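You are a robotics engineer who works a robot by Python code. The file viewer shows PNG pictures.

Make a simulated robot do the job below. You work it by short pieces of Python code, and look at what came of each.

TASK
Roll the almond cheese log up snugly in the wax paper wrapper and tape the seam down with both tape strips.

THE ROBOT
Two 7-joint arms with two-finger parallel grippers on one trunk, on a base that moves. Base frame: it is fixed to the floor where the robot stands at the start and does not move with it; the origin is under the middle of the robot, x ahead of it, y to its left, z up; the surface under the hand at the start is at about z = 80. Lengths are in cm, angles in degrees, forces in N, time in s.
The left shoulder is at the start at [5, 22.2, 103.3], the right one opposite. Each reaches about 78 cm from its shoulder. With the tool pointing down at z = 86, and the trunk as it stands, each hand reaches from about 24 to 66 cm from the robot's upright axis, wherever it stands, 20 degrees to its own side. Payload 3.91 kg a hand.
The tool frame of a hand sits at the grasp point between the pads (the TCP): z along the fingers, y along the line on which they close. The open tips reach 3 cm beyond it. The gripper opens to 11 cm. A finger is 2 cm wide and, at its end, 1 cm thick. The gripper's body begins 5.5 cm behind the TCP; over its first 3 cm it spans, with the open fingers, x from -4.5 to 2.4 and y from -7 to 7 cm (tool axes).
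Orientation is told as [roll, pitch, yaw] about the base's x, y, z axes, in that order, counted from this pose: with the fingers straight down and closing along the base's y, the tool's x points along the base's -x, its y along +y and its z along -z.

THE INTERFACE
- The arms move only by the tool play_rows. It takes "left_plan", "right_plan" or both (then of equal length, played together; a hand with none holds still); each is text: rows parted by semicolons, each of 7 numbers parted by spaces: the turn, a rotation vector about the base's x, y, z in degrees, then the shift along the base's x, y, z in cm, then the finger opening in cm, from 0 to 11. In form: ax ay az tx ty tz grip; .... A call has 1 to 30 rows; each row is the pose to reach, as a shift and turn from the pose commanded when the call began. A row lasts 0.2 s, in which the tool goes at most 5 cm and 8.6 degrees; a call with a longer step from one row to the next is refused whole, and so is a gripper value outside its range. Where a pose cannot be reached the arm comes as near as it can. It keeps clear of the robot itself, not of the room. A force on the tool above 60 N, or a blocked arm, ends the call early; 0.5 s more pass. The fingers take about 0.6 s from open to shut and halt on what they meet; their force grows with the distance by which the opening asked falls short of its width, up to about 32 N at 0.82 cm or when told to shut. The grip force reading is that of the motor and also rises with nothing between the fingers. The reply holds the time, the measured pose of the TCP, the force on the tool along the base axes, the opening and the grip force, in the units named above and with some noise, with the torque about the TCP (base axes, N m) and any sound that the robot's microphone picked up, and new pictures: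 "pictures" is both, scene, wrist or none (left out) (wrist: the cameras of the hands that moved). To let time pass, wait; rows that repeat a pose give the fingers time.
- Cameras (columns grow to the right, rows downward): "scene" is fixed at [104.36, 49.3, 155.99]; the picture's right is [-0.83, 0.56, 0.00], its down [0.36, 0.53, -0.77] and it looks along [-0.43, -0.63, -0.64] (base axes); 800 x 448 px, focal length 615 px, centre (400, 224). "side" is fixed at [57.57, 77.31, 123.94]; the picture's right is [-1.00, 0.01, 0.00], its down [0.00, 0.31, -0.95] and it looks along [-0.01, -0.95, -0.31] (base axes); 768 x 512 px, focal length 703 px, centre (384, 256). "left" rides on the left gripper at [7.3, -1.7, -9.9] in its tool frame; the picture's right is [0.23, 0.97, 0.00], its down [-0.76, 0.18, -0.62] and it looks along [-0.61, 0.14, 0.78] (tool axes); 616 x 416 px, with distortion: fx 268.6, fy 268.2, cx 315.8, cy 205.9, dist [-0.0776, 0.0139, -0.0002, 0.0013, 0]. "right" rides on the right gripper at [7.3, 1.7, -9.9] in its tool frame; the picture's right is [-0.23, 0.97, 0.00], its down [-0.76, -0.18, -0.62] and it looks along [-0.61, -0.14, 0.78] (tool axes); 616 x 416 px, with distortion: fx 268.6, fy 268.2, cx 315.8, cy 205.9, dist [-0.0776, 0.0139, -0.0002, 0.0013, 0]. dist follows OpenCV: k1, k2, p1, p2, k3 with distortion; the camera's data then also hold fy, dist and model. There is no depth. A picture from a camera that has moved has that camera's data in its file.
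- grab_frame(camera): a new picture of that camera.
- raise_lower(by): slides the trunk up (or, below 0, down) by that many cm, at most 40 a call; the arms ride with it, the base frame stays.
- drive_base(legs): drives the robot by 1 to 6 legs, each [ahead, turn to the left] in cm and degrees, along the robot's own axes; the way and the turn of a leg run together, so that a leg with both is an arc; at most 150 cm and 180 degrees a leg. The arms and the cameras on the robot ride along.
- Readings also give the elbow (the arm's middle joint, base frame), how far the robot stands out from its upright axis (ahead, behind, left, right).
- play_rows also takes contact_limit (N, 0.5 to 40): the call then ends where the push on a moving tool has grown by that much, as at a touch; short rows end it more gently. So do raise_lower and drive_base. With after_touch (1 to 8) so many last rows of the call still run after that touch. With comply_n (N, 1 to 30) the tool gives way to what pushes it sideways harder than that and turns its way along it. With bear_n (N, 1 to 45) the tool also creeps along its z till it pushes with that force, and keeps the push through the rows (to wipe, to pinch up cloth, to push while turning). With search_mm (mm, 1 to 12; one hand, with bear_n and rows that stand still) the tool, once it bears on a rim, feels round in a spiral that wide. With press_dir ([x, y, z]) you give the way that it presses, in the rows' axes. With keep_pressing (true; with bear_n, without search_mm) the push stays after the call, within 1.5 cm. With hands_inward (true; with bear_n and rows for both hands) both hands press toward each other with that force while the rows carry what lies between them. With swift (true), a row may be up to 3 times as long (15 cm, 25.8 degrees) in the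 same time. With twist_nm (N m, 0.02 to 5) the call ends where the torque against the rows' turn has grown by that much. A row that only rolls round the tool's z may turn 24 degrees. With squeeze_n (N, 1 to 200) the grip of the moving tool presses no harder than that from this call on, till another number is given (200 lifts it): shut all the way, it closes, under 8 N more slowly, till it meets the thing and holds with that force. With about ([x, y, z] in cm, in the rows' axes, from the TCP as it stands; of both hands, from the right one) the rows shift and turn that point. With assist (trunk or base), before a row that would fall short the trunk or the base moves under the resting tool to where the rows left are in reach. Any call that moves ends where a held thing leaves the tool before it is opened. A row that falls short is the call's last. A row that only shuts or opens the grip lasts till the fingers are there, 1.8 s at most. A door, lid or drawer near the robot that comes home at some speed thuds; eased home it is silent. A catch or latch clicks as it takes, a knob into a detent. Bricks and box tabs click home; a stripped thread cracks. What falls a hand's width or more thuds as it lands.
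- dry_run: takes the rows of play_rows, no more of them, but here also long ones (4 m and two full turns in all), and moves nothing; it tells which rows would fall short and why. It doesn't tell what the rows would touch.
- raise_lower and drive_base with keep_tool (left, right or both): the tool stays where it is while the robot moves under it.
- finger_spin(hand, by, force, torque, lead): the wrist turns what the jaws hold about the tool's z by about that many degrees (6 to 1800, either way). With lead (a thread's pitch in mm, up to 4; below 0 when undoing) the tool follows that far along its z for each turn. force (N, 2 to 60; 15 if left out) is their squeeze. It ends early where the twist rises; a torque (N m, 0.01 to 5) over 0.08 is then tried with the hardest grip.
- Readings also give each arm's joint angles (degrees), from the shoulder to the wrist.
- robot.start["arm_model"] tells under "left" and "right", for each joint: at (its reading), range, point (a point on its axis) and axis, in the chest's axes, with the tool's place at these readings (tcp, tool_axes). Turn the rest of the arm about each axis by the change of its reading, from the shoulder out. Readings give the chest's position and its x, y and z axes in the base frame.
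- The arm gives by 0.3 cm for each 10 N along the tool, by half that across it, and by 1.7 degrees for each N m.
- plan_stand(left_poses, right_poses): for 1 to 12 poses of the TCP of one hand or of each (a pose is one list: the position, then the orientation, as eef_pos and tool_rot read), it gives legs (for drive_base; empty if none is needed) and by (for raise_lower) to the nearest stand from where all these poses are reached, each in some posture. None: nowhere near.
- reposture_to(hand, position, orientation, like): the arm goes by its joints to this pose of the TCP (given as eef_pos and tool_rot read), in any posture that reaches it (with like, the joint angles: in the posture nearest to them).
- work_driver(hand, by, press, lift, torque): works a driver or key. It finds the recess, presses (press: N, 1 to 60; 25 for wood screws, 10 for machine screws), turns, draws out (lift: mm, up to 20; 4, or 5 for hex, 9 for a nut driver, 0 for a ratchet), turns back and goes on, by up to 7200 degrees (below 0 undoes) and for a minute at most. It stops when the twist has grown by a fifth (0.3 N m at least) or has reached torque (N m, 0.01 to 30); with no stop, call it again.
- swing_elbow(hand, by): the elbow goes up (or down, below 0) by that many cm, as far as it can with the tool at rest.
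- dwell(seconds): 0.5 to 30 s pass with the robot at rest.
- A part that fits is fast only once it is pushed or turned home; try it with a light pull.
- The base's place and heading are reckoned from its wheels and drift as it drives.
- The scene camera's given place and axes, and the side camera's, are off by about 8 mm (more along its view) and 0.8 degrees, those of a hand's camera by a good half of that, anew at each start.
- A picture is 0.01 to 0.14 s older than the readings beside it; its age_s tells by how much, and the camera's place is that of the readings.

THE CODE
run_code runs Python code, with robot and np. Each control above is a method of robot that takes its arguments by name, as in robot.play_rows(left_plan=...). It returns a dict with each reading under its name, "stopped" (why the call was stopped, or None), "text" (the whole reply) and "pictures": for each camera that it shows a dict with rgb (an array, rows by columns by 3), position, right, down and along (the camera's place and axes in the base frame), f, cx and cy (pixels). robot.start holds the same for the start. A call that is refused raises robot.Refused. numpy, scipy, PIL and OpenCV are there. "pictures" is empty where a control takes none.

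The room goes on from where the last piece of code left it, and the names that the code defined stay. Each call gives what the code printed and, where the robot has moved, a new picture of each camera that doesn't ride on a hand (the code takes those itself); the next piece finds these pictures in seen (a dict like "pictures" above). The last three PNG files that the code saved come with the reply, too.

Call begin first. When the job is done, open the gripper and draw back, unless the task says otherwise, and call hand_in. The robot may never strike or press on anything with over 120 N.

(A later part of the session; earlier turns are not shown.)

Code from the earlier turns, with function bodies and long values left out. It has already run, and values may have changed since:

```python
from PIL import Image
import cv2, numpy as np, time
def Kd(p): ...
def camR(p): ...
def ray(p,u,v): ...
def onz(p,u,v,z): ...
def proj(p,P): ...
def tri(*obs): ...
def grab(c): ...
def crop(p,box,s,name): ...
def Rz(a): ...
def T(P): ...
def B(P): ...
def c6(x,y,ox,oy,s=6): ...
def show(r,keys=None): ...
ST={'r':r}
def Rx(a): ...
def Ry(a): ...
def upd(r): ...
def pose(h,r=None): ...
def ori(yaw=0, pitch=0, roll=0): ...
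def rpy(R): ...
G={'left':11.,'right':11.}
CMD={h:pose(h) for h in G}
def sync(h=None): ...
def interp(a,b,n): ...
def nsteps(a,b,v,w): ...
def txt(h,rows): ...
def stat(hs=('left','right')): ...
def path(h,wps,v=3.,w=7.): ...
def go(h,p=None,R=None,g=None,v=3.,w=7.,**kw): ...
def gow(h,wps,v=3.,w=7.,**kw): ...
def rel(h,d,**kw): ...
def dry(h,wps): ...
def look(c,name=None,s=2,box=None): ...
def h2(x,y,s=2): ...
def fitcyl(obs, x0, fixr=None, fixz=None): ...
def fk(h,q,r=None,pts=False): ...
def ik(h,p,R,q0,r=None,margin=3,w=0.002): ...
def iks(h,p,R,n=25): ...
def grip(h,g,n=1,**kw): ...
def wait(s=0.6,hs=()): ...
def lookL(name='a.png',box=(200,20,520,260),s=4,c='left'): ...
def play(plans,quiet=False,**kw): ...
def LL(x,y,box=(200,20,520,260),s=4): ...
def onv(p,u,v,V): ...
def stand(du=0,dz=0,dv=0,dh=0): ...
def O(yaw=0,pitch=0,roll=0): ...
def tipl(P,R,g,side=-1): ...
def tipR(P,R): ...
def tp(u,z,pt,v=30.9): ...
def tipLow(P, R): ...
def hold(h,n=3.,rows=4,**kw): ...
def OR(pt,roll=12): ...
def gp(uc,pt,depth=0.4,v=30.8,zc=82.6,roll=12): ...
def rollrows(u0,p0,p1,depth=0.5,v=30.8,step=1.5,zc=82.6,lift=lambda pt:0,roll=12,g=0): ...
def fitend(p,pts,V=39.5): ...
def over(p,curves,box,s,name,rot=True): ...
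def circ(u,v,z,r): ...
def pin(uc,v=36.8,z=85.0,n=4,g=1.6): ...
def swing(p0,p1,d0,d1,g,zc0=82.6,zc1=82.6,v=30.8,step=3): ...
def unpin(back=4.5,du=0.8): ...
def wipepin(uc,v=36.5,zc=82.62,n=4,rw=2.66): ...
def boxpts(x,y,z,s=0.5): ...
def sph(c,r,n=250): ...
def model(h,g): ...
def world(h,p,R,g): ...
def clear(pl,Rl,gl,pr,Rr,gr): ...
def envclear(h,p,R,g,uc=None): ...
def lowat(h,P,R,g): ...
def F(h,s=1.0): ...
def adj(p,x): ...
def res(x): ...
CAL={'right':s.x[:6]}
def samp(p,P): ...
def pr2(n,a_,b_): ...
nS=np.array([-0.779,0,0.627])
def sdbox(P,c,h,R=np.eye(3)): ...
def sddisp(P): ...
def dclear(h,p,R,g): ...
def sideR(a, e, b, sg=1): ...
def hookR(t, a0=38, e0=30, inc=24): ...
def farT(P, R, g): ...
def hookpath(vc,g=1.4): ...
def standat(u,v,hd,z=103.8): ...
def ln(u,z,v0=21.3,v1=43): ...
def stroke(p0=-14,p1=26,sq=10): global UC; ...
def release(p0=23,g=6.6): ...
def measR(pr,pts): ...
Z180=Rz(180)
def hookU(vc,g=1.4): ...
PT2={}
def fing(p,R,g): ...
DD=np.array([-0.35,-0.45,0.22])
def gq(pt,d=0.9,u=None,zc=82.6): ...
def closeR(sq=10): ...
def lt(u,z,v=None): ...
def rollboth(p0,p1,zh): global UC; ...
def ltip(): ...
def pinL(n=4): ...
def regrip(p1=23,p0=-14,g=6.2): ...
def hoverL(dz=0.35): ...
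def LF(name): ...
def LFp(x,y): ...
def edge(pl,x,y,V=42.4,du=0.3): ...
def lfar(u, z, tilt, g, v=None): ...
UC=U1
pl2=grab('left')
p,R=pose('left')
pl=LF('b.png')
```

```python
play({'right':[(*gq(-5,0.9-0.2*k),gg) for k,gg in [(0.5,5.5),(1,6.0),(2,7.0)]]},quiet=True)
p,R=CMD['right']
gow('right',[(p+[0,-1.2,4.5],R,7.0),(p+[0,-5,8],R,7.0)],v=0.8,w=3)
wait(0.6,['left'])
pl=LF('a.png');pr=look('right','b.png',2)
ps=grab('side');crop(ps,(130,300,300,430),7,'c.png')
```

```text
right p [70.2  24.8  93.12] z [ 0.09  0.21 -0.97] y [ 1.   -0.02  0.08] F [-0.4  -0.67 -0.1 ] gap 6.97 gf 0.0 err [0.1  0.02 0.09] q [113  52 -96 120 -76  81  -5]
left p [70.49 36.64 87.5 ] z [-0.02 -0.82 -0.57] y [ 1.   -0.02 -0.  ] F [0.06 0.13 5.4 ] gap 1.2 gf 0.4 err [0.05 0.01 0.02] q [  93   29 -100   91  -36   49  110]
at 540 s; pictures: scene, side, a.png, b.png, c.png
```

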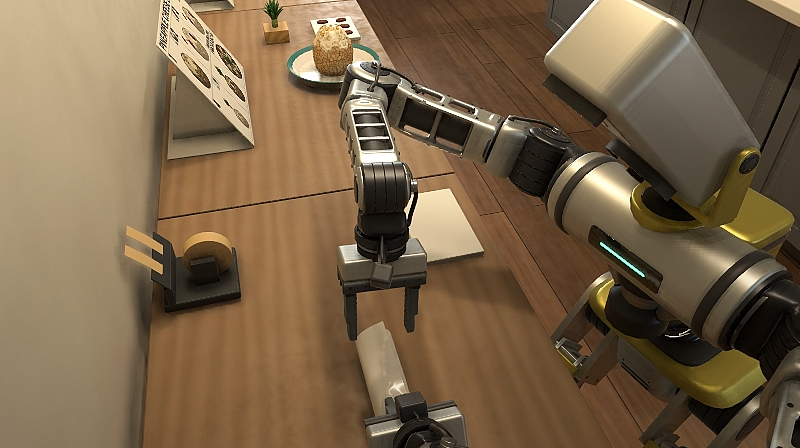

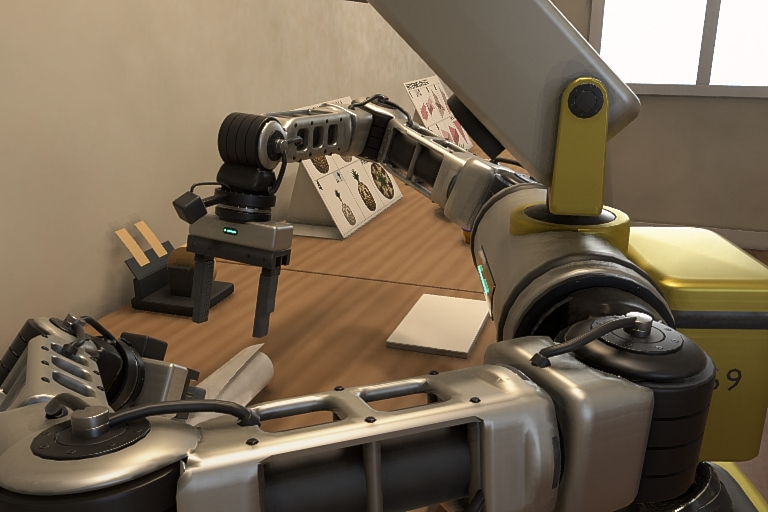

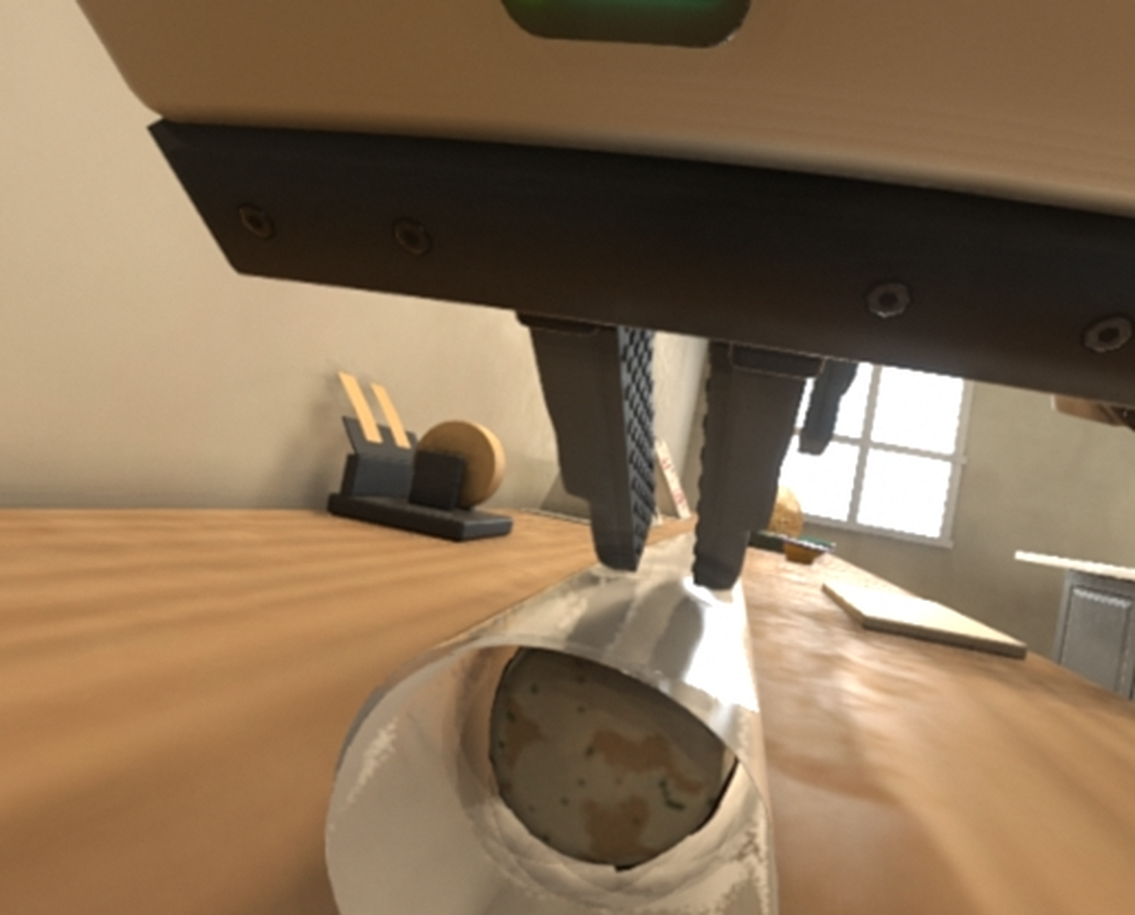

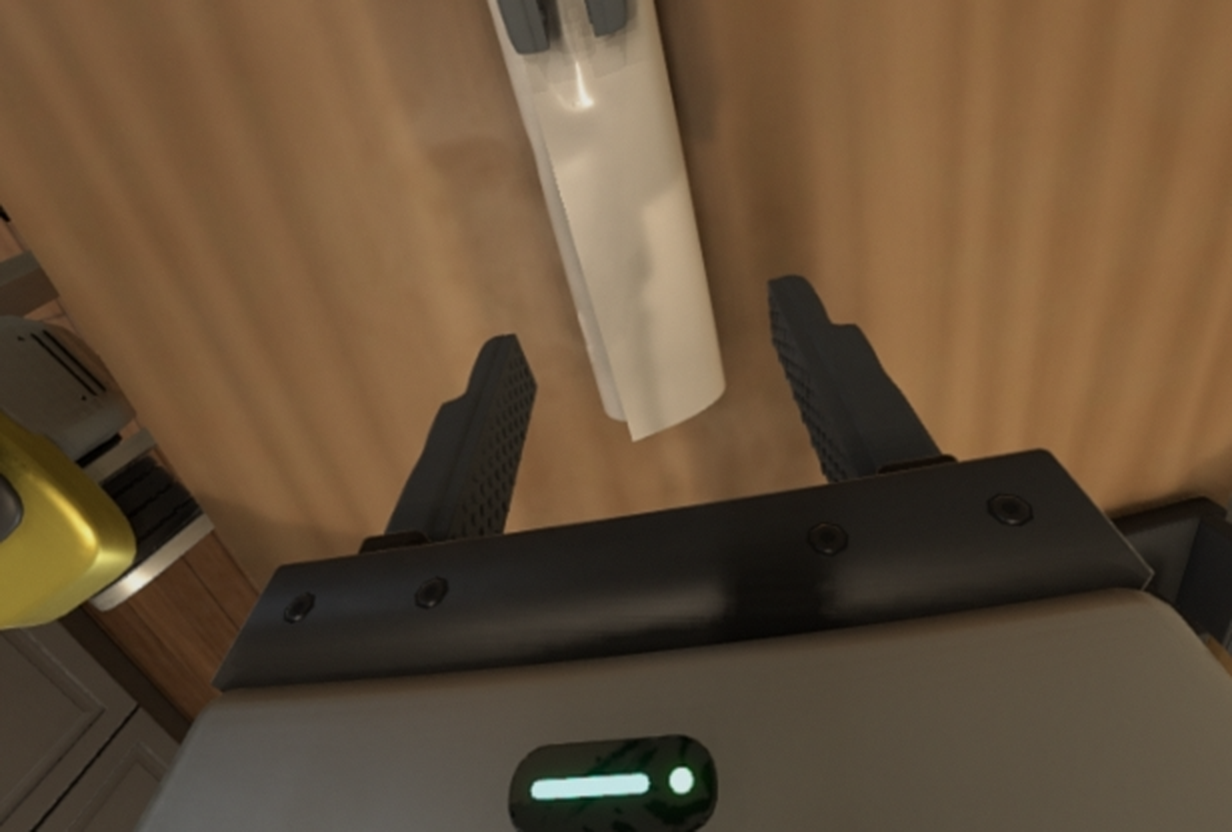

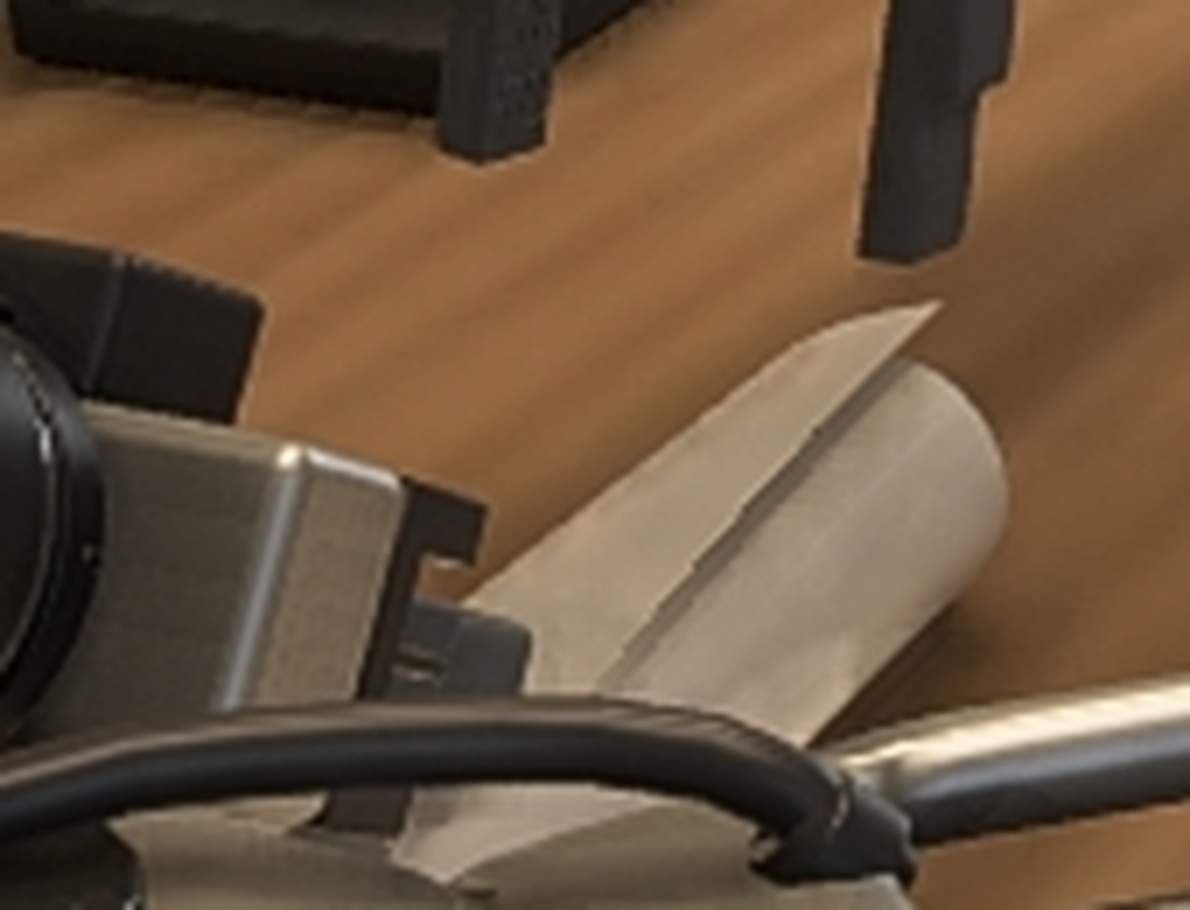

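```python
prA=pr
Rv=ori(-270,0,40)
w2=[([72,16,99],ori(-150,0,15)),([72,10,97],ori(-215,0,30)),([71,9,94],Rv)]
q=np.array(ST['r']['right_joint angles'])
for p,R in w2:
    p=np.array(p,float);q,e=ik('right',p,R,q);print(q.round().astype(int),round(e,2),envclear('right',p,R,1.4),clear(*pose('left'),1.2,p,R,1.4))
dry('right',w2[:2])
```

```text
[122  66 -97 113 -63  92  37] 0.0 {'Ftab': np.float64(15.59), 'Btab': np.float64(22.73), 'Froll': np.float64(11.24), 'Broll': np.float64(19.74)} 17.92
[121  85 -99 115 -59  85  85] 0.0 {'Ftab': np.float64(13.42), 'Btab': np.float64(18.75), 'Froll': np.float64(12.62), 'Broll': np.float64(20.9)} 22.17
[ 117   94 -102  117  -55   77  131] 0.0 {'Ftab': np.float64(11.06), 'Btab': np.float64(14.76), 'Froll': np.float64(11.49), 'Broll': np.float64(19.69)} 22.61
every row is in reach
at 540 s; pictures: scene, side
```

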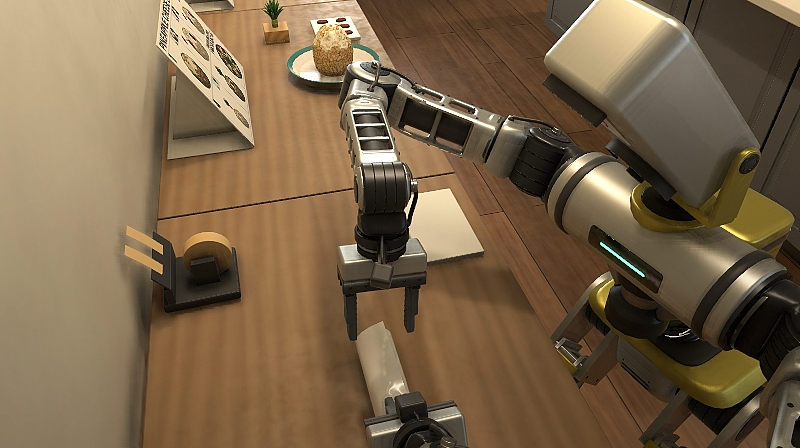

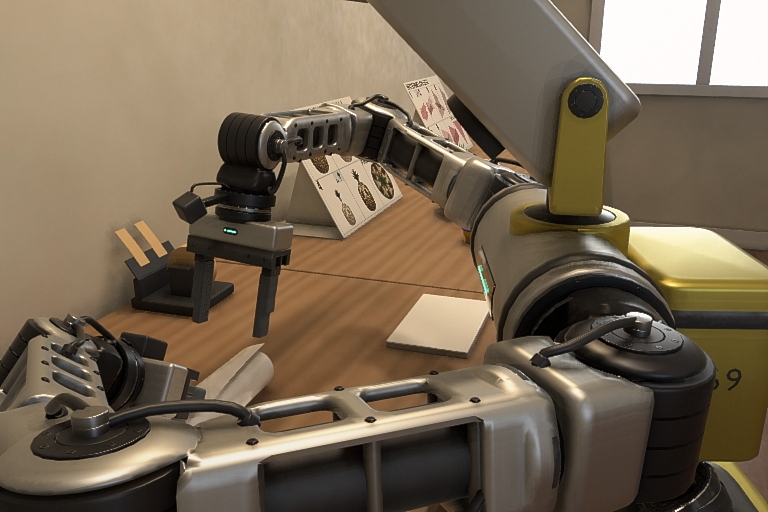

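```python
gow('right',[(w2[0][0],w2[0][1],5),(w2[1][0],w2[1][1],5),([70.5,12,92.5],Rv,5)],v=2,w=6)
wait(0.5,['left'])
prB=lookL('a.png',(150,0,470,260),4,'right')
print(T(ST['r']['chest position']))
```

```text
right p [70.67 12.01 92.52] z [ 0.    0.64 -0.77] y [-1.  0.  0.] F [-0.49 -1.02 -0.4 ] gap 5.01 gf 0.0 err [0.17 0.01 0.02] q [ 112   91 -101  121  -57   70  134]
left p [70.47 36.63 87.51] z [-0.02 -0.82 -0.57] y [ 1.   -0.02 -0.  ] F [-0.21 -0.92  3.4 ] gap 1.2 gf 0.0 err [0.03 0.   0.03] q [  93   29 -100   91  -37   49  110]
[ 28.74  28.4  102.09]
at 548 s; pictures: scene, side, a.png
```

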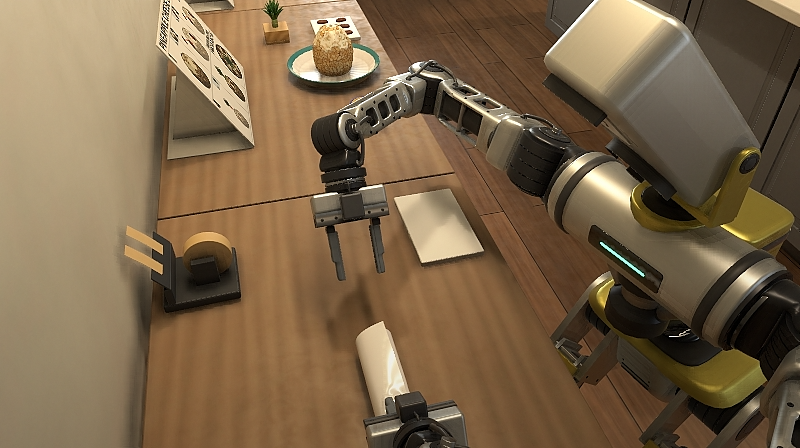

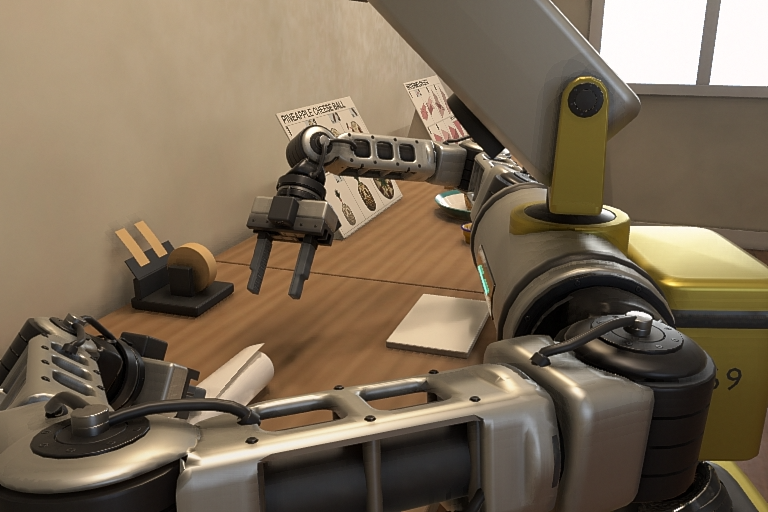

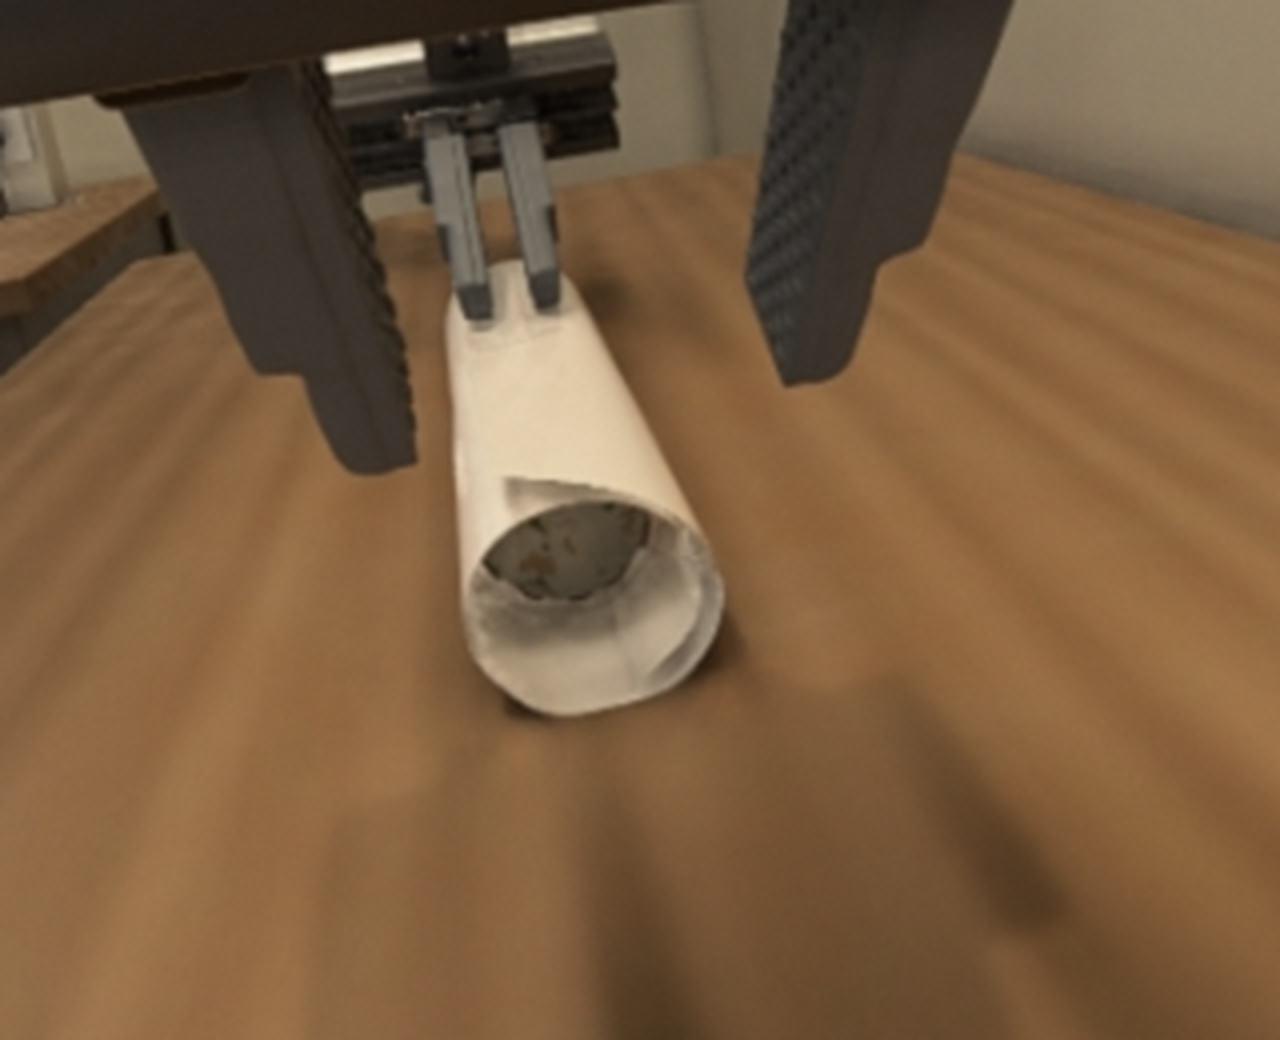

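```python
aA,aB=adj(prA,CAL['right']),adj(prB,CAL['right'])
LB=lambda x,y:LL(x,y,(150,0,470,260),4)
X,e=tri((aA,*h2(633,441)),(aB,*LB(503,478)));print('flap corner',T(X),e)
V=T(X)[1]
print('end loop',fitend(aB,[LB(*q) for q in [(463,610),(485,560),(540,515),(610,500),(680,520),(722,590),(700,660),(640,702),(570,716),(500,690)]],V))
print(fitcyl([(aA,*h2(*q)) for q in [(490,10),(545,200),(604,405),(656,10),(690,190),(724,380)]],[70.3,0.02,82.6,2.6,27],fixz=82.62))
def hookU(vc,g=1.4): return [(p+[DD[0],0,DD[2]],R@Z180,g) for p,R,g in hookpath(vc,g)]
H=hookU(0.42)
for p,R,g in H: print(p.round(1),dclear('right',p-DD,R,g))
gow('right',[([80,12,99],ori(-260,-15,10),3),([91,13,99],ori(-250,-28,-25),1.4),(H[0][0]+[-4,4,4],H[0][1],1.4)],v=2,w=5)
go('right',H[0][0]+[-0.6,1.0,0.3],H[0][1],v=1,w=4);wait(0.5,['left','right'])
p1=look('right','a.png',2)
```

```text
flap corner [69.03 20.16 85.95] [0.33, 0.33]
end loop [70.74 82.47  2.66]
(array([70.36,  0.01, 82.61,  2.69]), array([ 0.02, -0.01, -0.01,  0.02,  0.01, -0.02]))
[102.    5.6  91.2] [ 1.16  2.16  0.42  7.67 10.15]
[102.1   3.3  91.1] [ 1.06  2.06  0.32  5.54 10.05]
[101.6   2.3  91.2] [ 1.56  2.56  0.42  4.72 10.15]
[101.2   1.6  91.5] [ 1.96  2.96  0.86  4.27 10.45]
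[101.1   1.5  92.2] [ 2.15  2.65  1.3   5.03 12.42]
[100.9   1.3  93. ] [ 2.48  2.54  1.8   5.77 14.13]
[100.8   0.9  93.5] [ 2.74  2.57  2.23  6.17 15.24]
[100.7   0.4  93.8] [ 2.94  2.83  2.63  6.12 16.3 ]
right p [98.02  9.61 95.24] z [ 0.53 -0.68 -0.5 ] y [-0.79 -0.62  0.  ] F [0.25 0.19 0.6 ] gap 1.36 gf 0.0 err [ 0.03 -0.02  0.09] q [ 112   30 -126   71 -122   91  108]
right p [101.48   6.67  91.53] z [ 0.54 -0.68 -0.5 ] y [-0.78 -0.62 -0.  ] F [-0.07  0.19 -0.1 ] gap 1.36 gf 0.2 err [0.09 0.04 0.08] q [ 104   30 -122   60 -127   84  104]
left p [70.47 36.63 87.51] z [-0.02 -0.82 -0.57] y [ 1.   -0.02 -0.  ] F [ 0.89 -0.43  4.1 ] gap 1.2 gf 0.1 err [0.03 0.   0.03] q [  92   29 -101   91  -37   49  110]
right p [101.46   6.68  91.55] z [ 0.54 -0.68 -0.5 ] y [-0.78 -0.62 -0.  ] F [-0.5  -0.07  0.2 ] gap 1.36 gf 0.1 err [0.07 0.05 0.1 ] q [ 104   31 -122   60 -127   84  104]
at 555 s; pictures: scene, side, a.png
```

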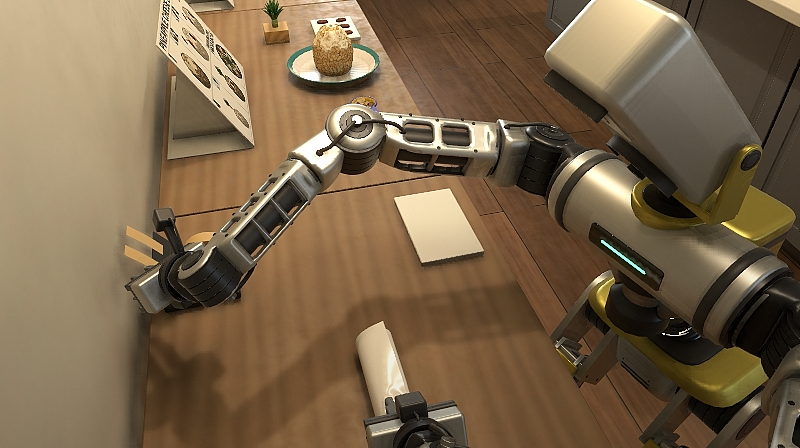

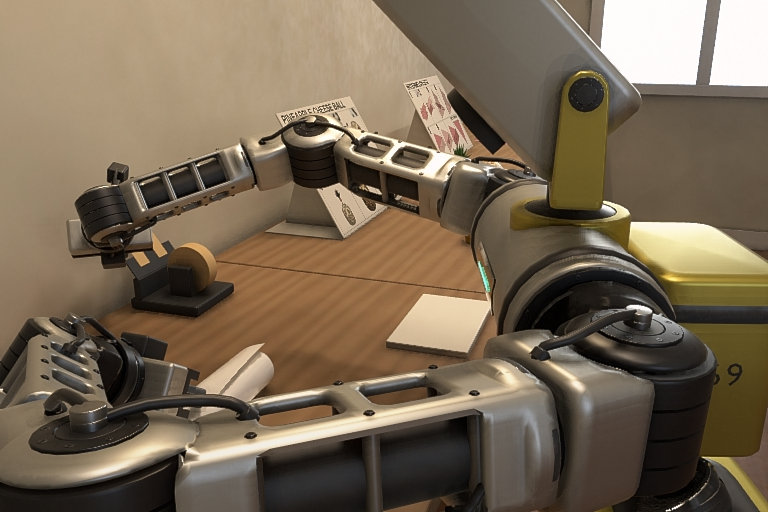

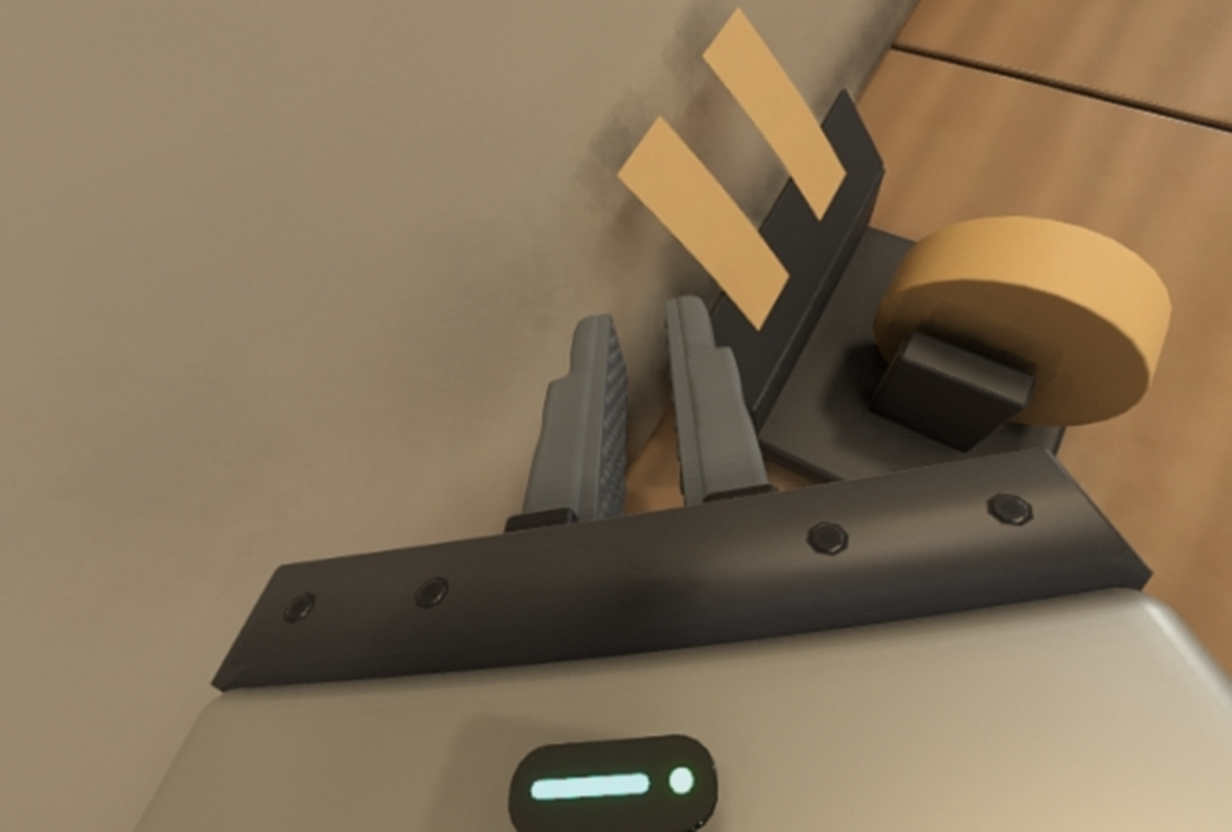

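```python
ED2=np.array([102.4,0,88.4])
def hookU(vc,gs=(2.6,2.6,2.6,2.6,2.2,2.2,1.8,1.8)):
    out=[]
    for i,g in enumerate(gs):
        p,R,_=hookpath(vc,g)[i];out.append((p+[DD[0],0,DD[2]],R@Z180,g))
    return out
H=hookU(0.42)
for p,R,g in H:
    Fp,_=world('right',p,R,g);near=Fp[((Fp-p)@R[:,1])>0];m=near[:,1]<1.9
    print(p.round(1),dclear('right',p-DD,R,g),'near finger over strip plane',np.round(((near[m]-ED2)@nS).min(),2) if m.any() else None)
A=adj(p1,CAL['right']);print([(k,(proj(A,B(PT2[k]))[0]*2+.5).round()) for k in ('s1TL','s1TR','s1BL','s1BR')])
go('right',*H[0],v=0.5,quiet=True)
go('right',*H[1],v=0.3,contact_limit=4);wait(0.5)
look('right','a.png',4,(230,20,470,260))
```

```text
[101.5   5.3  91.2] [ 1.16  2.63  0.74  7.36 10.15] near finger over strip plane 1.64
[101.6   3.   91.1] [ 1.06  2.53  0.6   5.23 10.05] near finger over strip plane 0.58
[101.1   2.   91.2] [ 1.56  3.03  0.98  4.43 10.15] near finger over strip plane 1.03
[100.7   1.3  91.5] [ 1.96  3.43  0.96  4.01 10.45] near finger over strip plane 1.53
[100.8   1.3  92.2] [ 2.15  2.99  1.38  4.89 12.37] near finger over strip plane 1.66
[100.6   1.1  92.9] [ 2.48  2.89  1.85  5.64 14.03] near finger over strip plane 2.1
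[100.6   0.9  93.4] [ 2.74  2.75  2.32  6.12 15.17] near finger over strip plane 2.25
[100.5   0.4  93.7] [ 2.94  3.01  2.3   6.06 16.22] near finger over strip plane 2.54
[('s1TL', array([618., 178.])), ('s1TR', array([661., 118.])), ('s1BL', array([761., 332.])), ('s1BR', array([791., 279.]))]
right p [101.62   3.04  91.12] z [ 0.54 -0.68 -0.5 ] y [-0.79 -0.62 -0.  ] F [0.76 0.26 0.7 ] gap 2.58 gf 0.0 err [-0.    0.08  0.07] q [ 104   35 -123   62 -129   81  103]
at 559 s; pictures: scene, side, a.png
```

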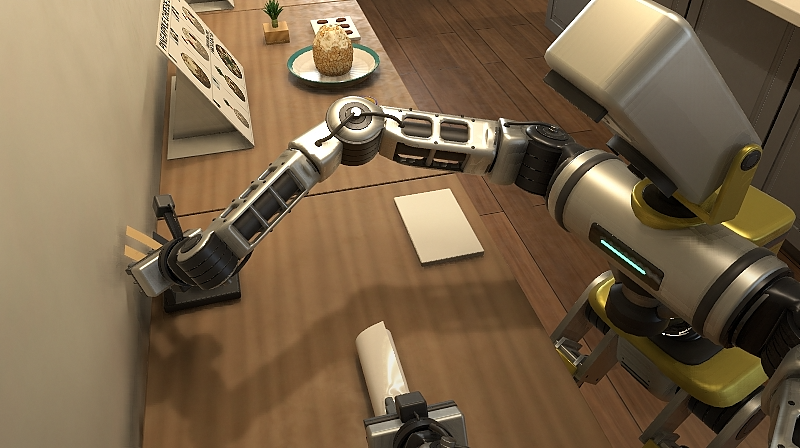

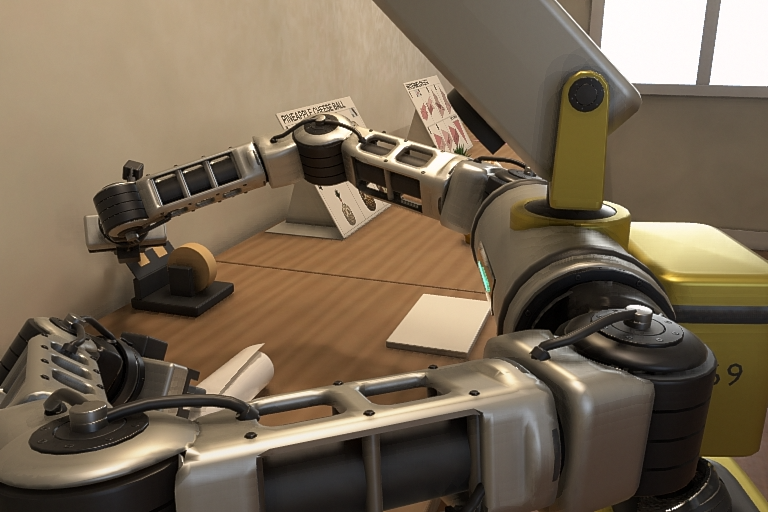

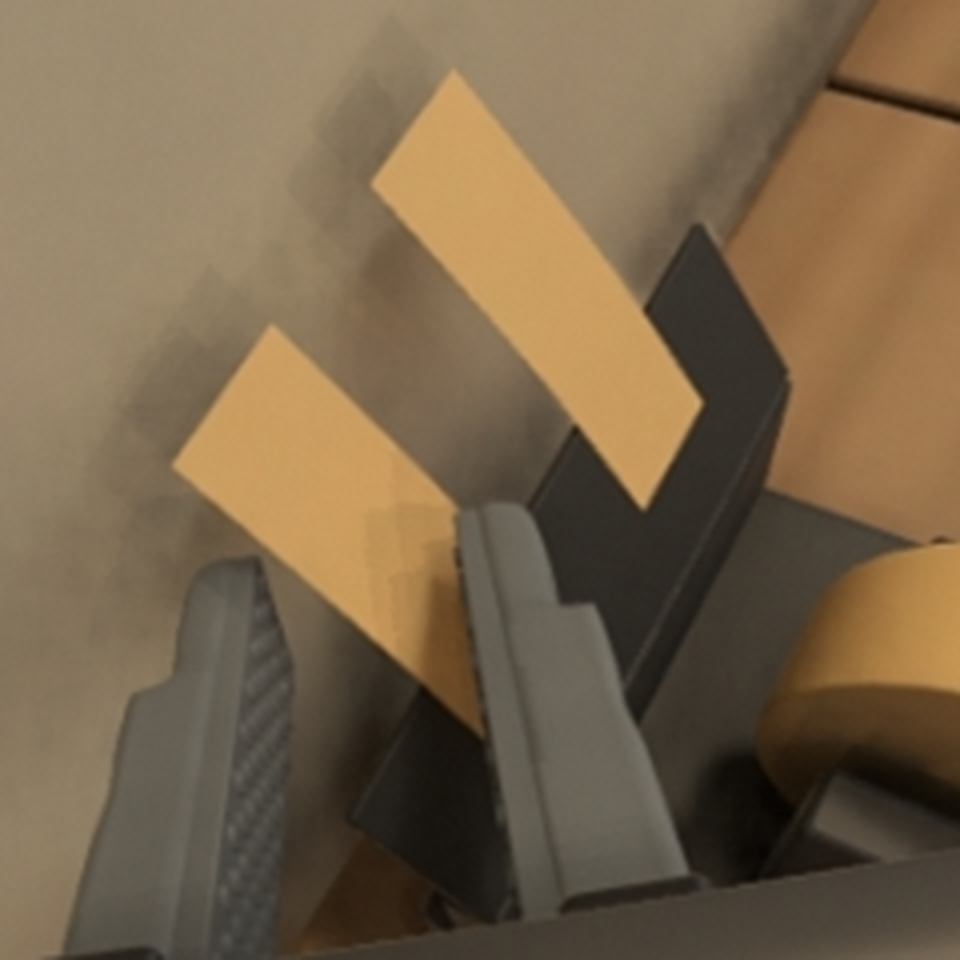

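```python
p,R,g=H[1]
go('right',p+[0.05,-0.6,-0.05],R,g,v=0.15);wait(0.5)
look('right','a.png',4,(230,20,470,260))
```

```text
right p [101.79   2.54  90.95] z [ 0.54 -0.68 -0.5 ] y [-0.79 -0.62 -0.  ] F [ 1.03 -1.12  0.8 ] gap 2.58 gf 0.1 err [ 0.12  0.18 -0.05] q [ 104   36 -123   62 -129   81  103]
at 561 s; pictures: scene, side, a.png
```

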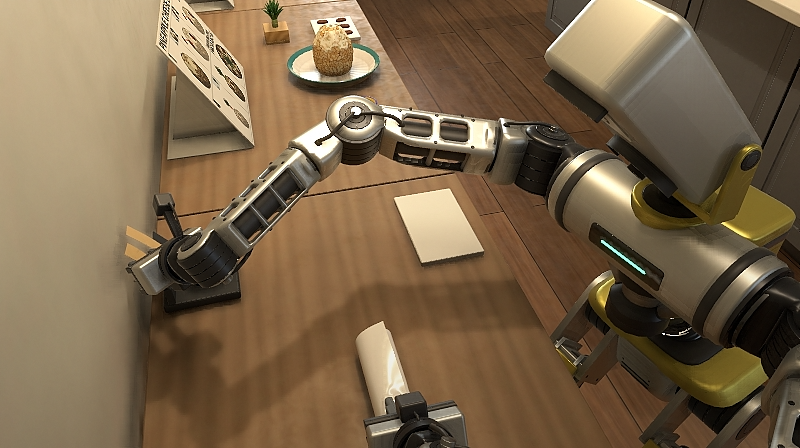

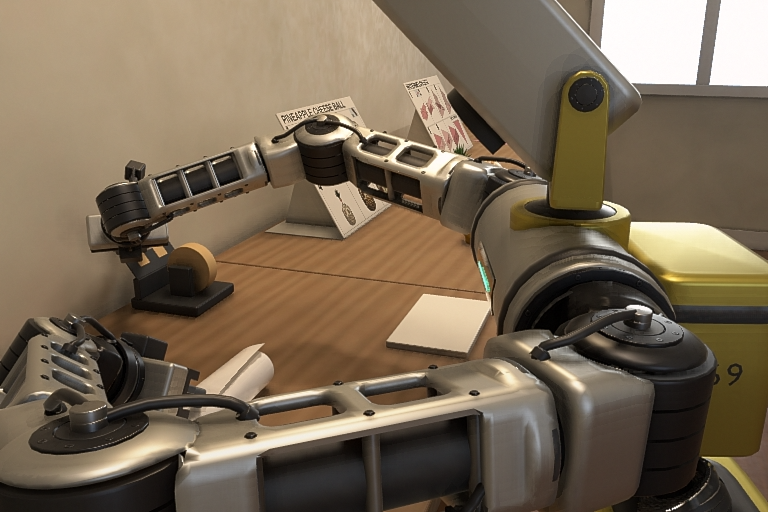

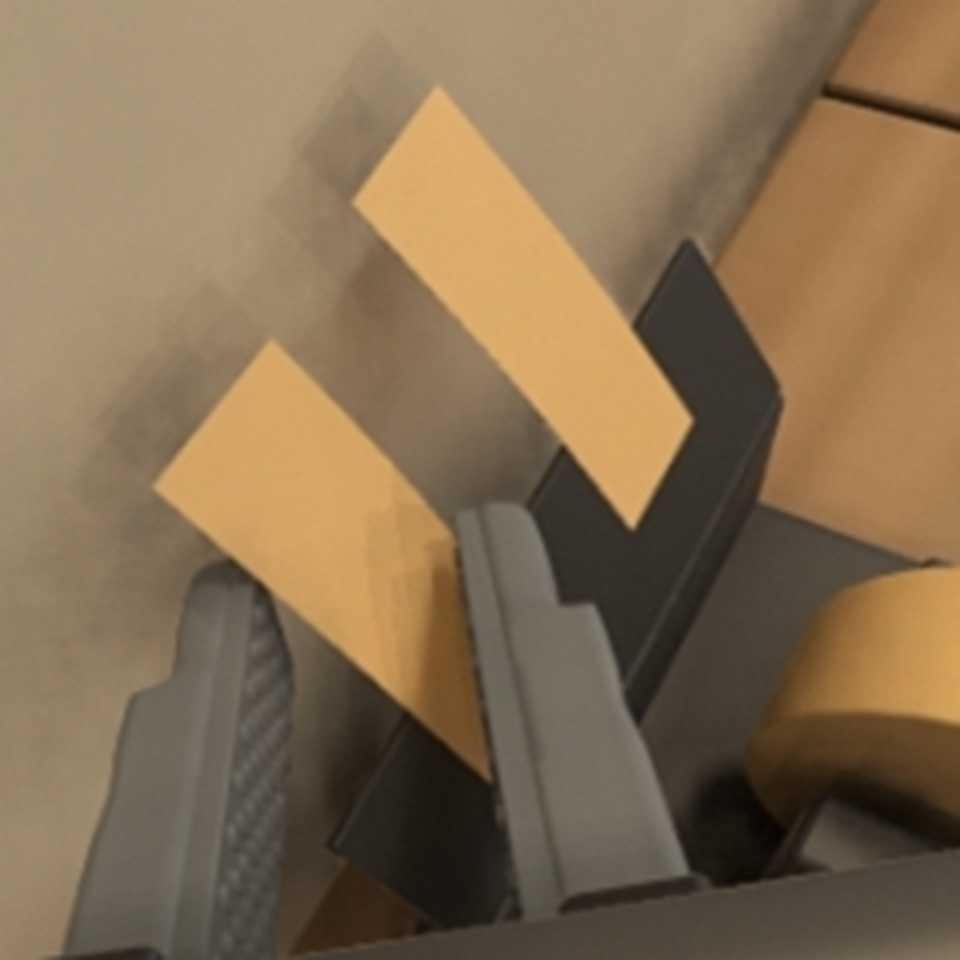

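```python
go('right',H[2][0]+[0.25,-0.15,-0.05],H[2][1],H[2][2],v=0.15);wait(0.5)
look('right','a.png',4,(230,20,470,260))
go('right',H[3][0]+[0.1,-0.1,0],H[3][1],H[3][2],v=0.15);wait(0.5)
look('right','b.png',4,(230,20,470,260))
```

```text
right p [101.59   2.    91.06] z [ 0.54 -0.68 -0.5 ] y [-0.78 -0.62 -0.  ] F [ 0.03  0.22 -0.6 ] gap 2.58 gf 0.0 err [ 0.22  0.19 -0.04] q [ 105   37 -123   64 -129   81  103]
right p [100.99   1.41  91.46] z [ 0.54 -0.68 -0.5 ] y [-0.79 -0.62 -0.  ] F [-1.21  0.74 -0.8 ] gap 2.58 gf 0.0 err [0.17 0.25 0.01] q [ 106   39 -123   66 -130   82  103]
at 565 s; pictures: scene, side, a.png, b.png
```

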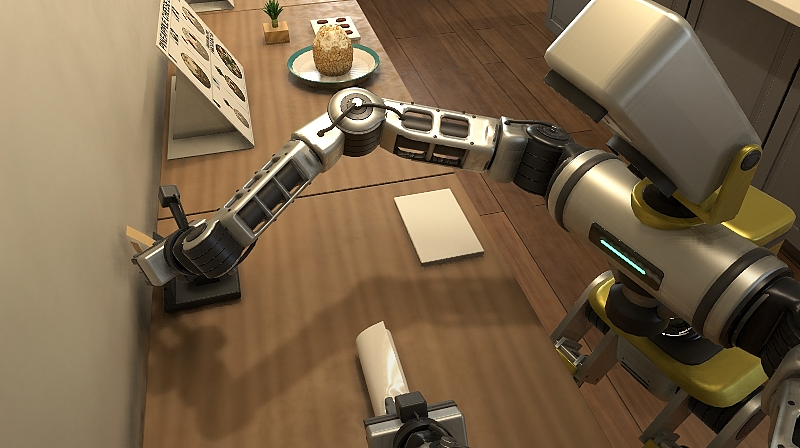

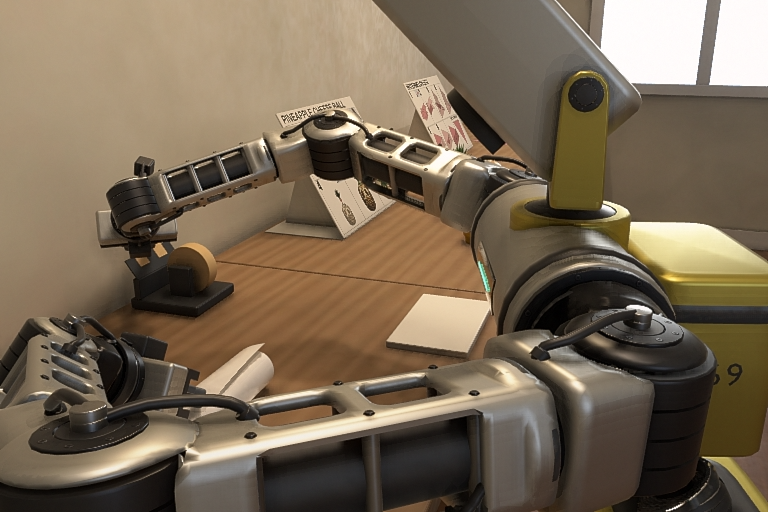

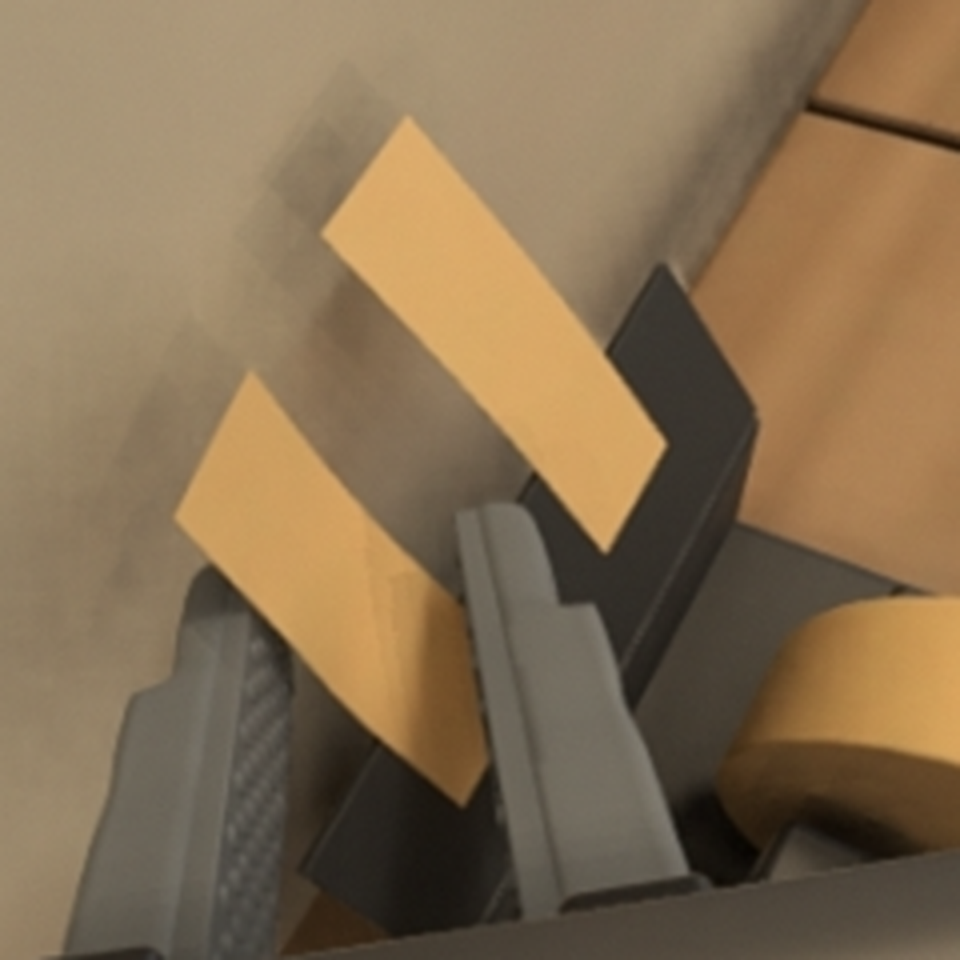

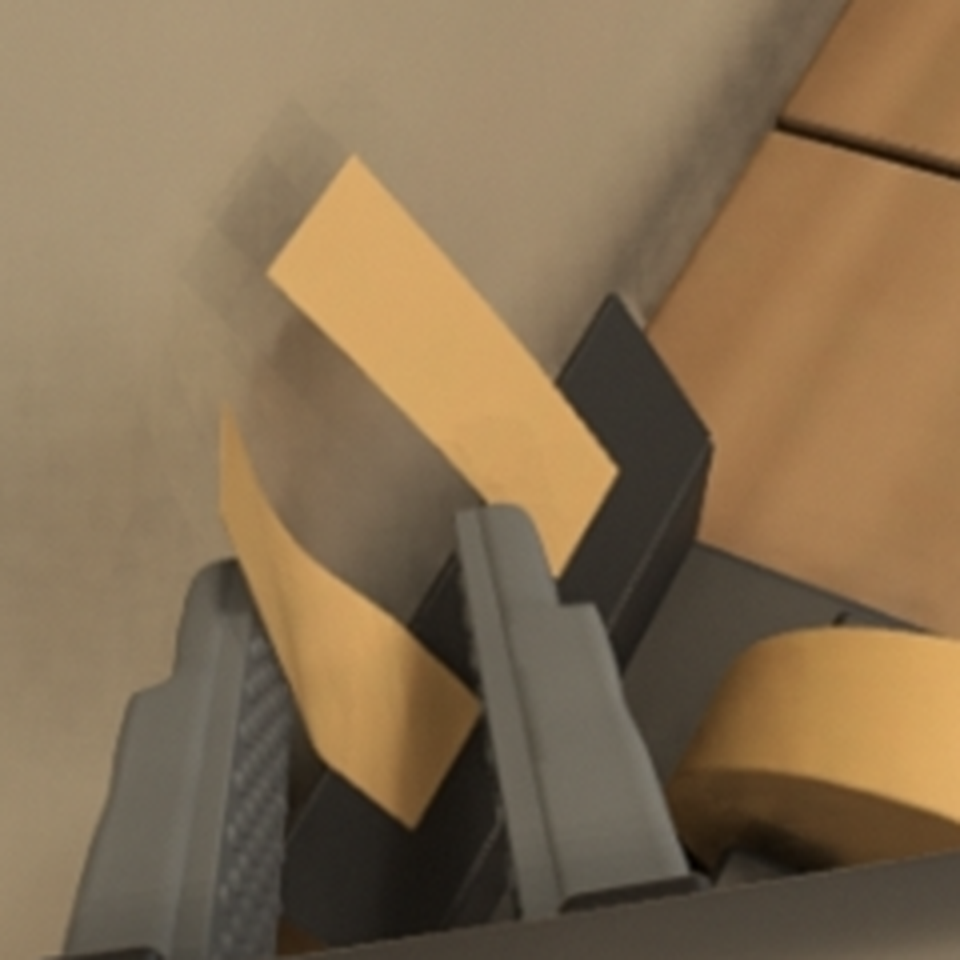

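```python
def ftip(p,R,g): return p+3*R[:,2]-g/2*R[:,1]
print(ftip(*CMD['right'],G['right']),[ftip(*h).round(2) for h in H[3:]])
def hk(P,t,g): 
    R=hookR(t);return (farT(P,R,g),R@Z180,g)
go('right',*hk([103.4,0.0,90.3],0.2,2.6),v=0.2,w=2);wait(0.5)
look('right','a.png',4,(230,20,470,260))
go('right',*hk([103.25,0.1,90.6],0.42,2.6),v=0.2,w=2);wait(0.5)
look('right','b.png',4,(230,20,470,260))
```

```text
[103.44  -0.09  89.95] [array([103.34,   0.01,  89.95]), array([103.15,   0.12,  90.42]), array([102.85,   0.22,  90.82]), array([102.65,   0.32,  91.12]), array([102.55,   0.42,  91.32])]
right p [100.99   1.23  92.06] z [ 0.49 -0.59 -0.64] y [-0.83 -0.54 -0.14] F [-0.19  0.25 -0.8 ] gap 2.58 gf 0.0 err [0.13 0.15 0.01] q [ 106   41 -118   64 -123   81  104]
right p [100.86   0.98  92.69] z [ 0.44 -0.47 -0.77] y [-0.87 -0.42 -0.25] F [-0.42  0.28 -0.2 ] gap 2.57 gf 0.0 err [0.09 0.04 0.12] q [ 106   43 -112   60 -114   79  105]
at 569 s; pictures: scene, side, a.png, b.png
```

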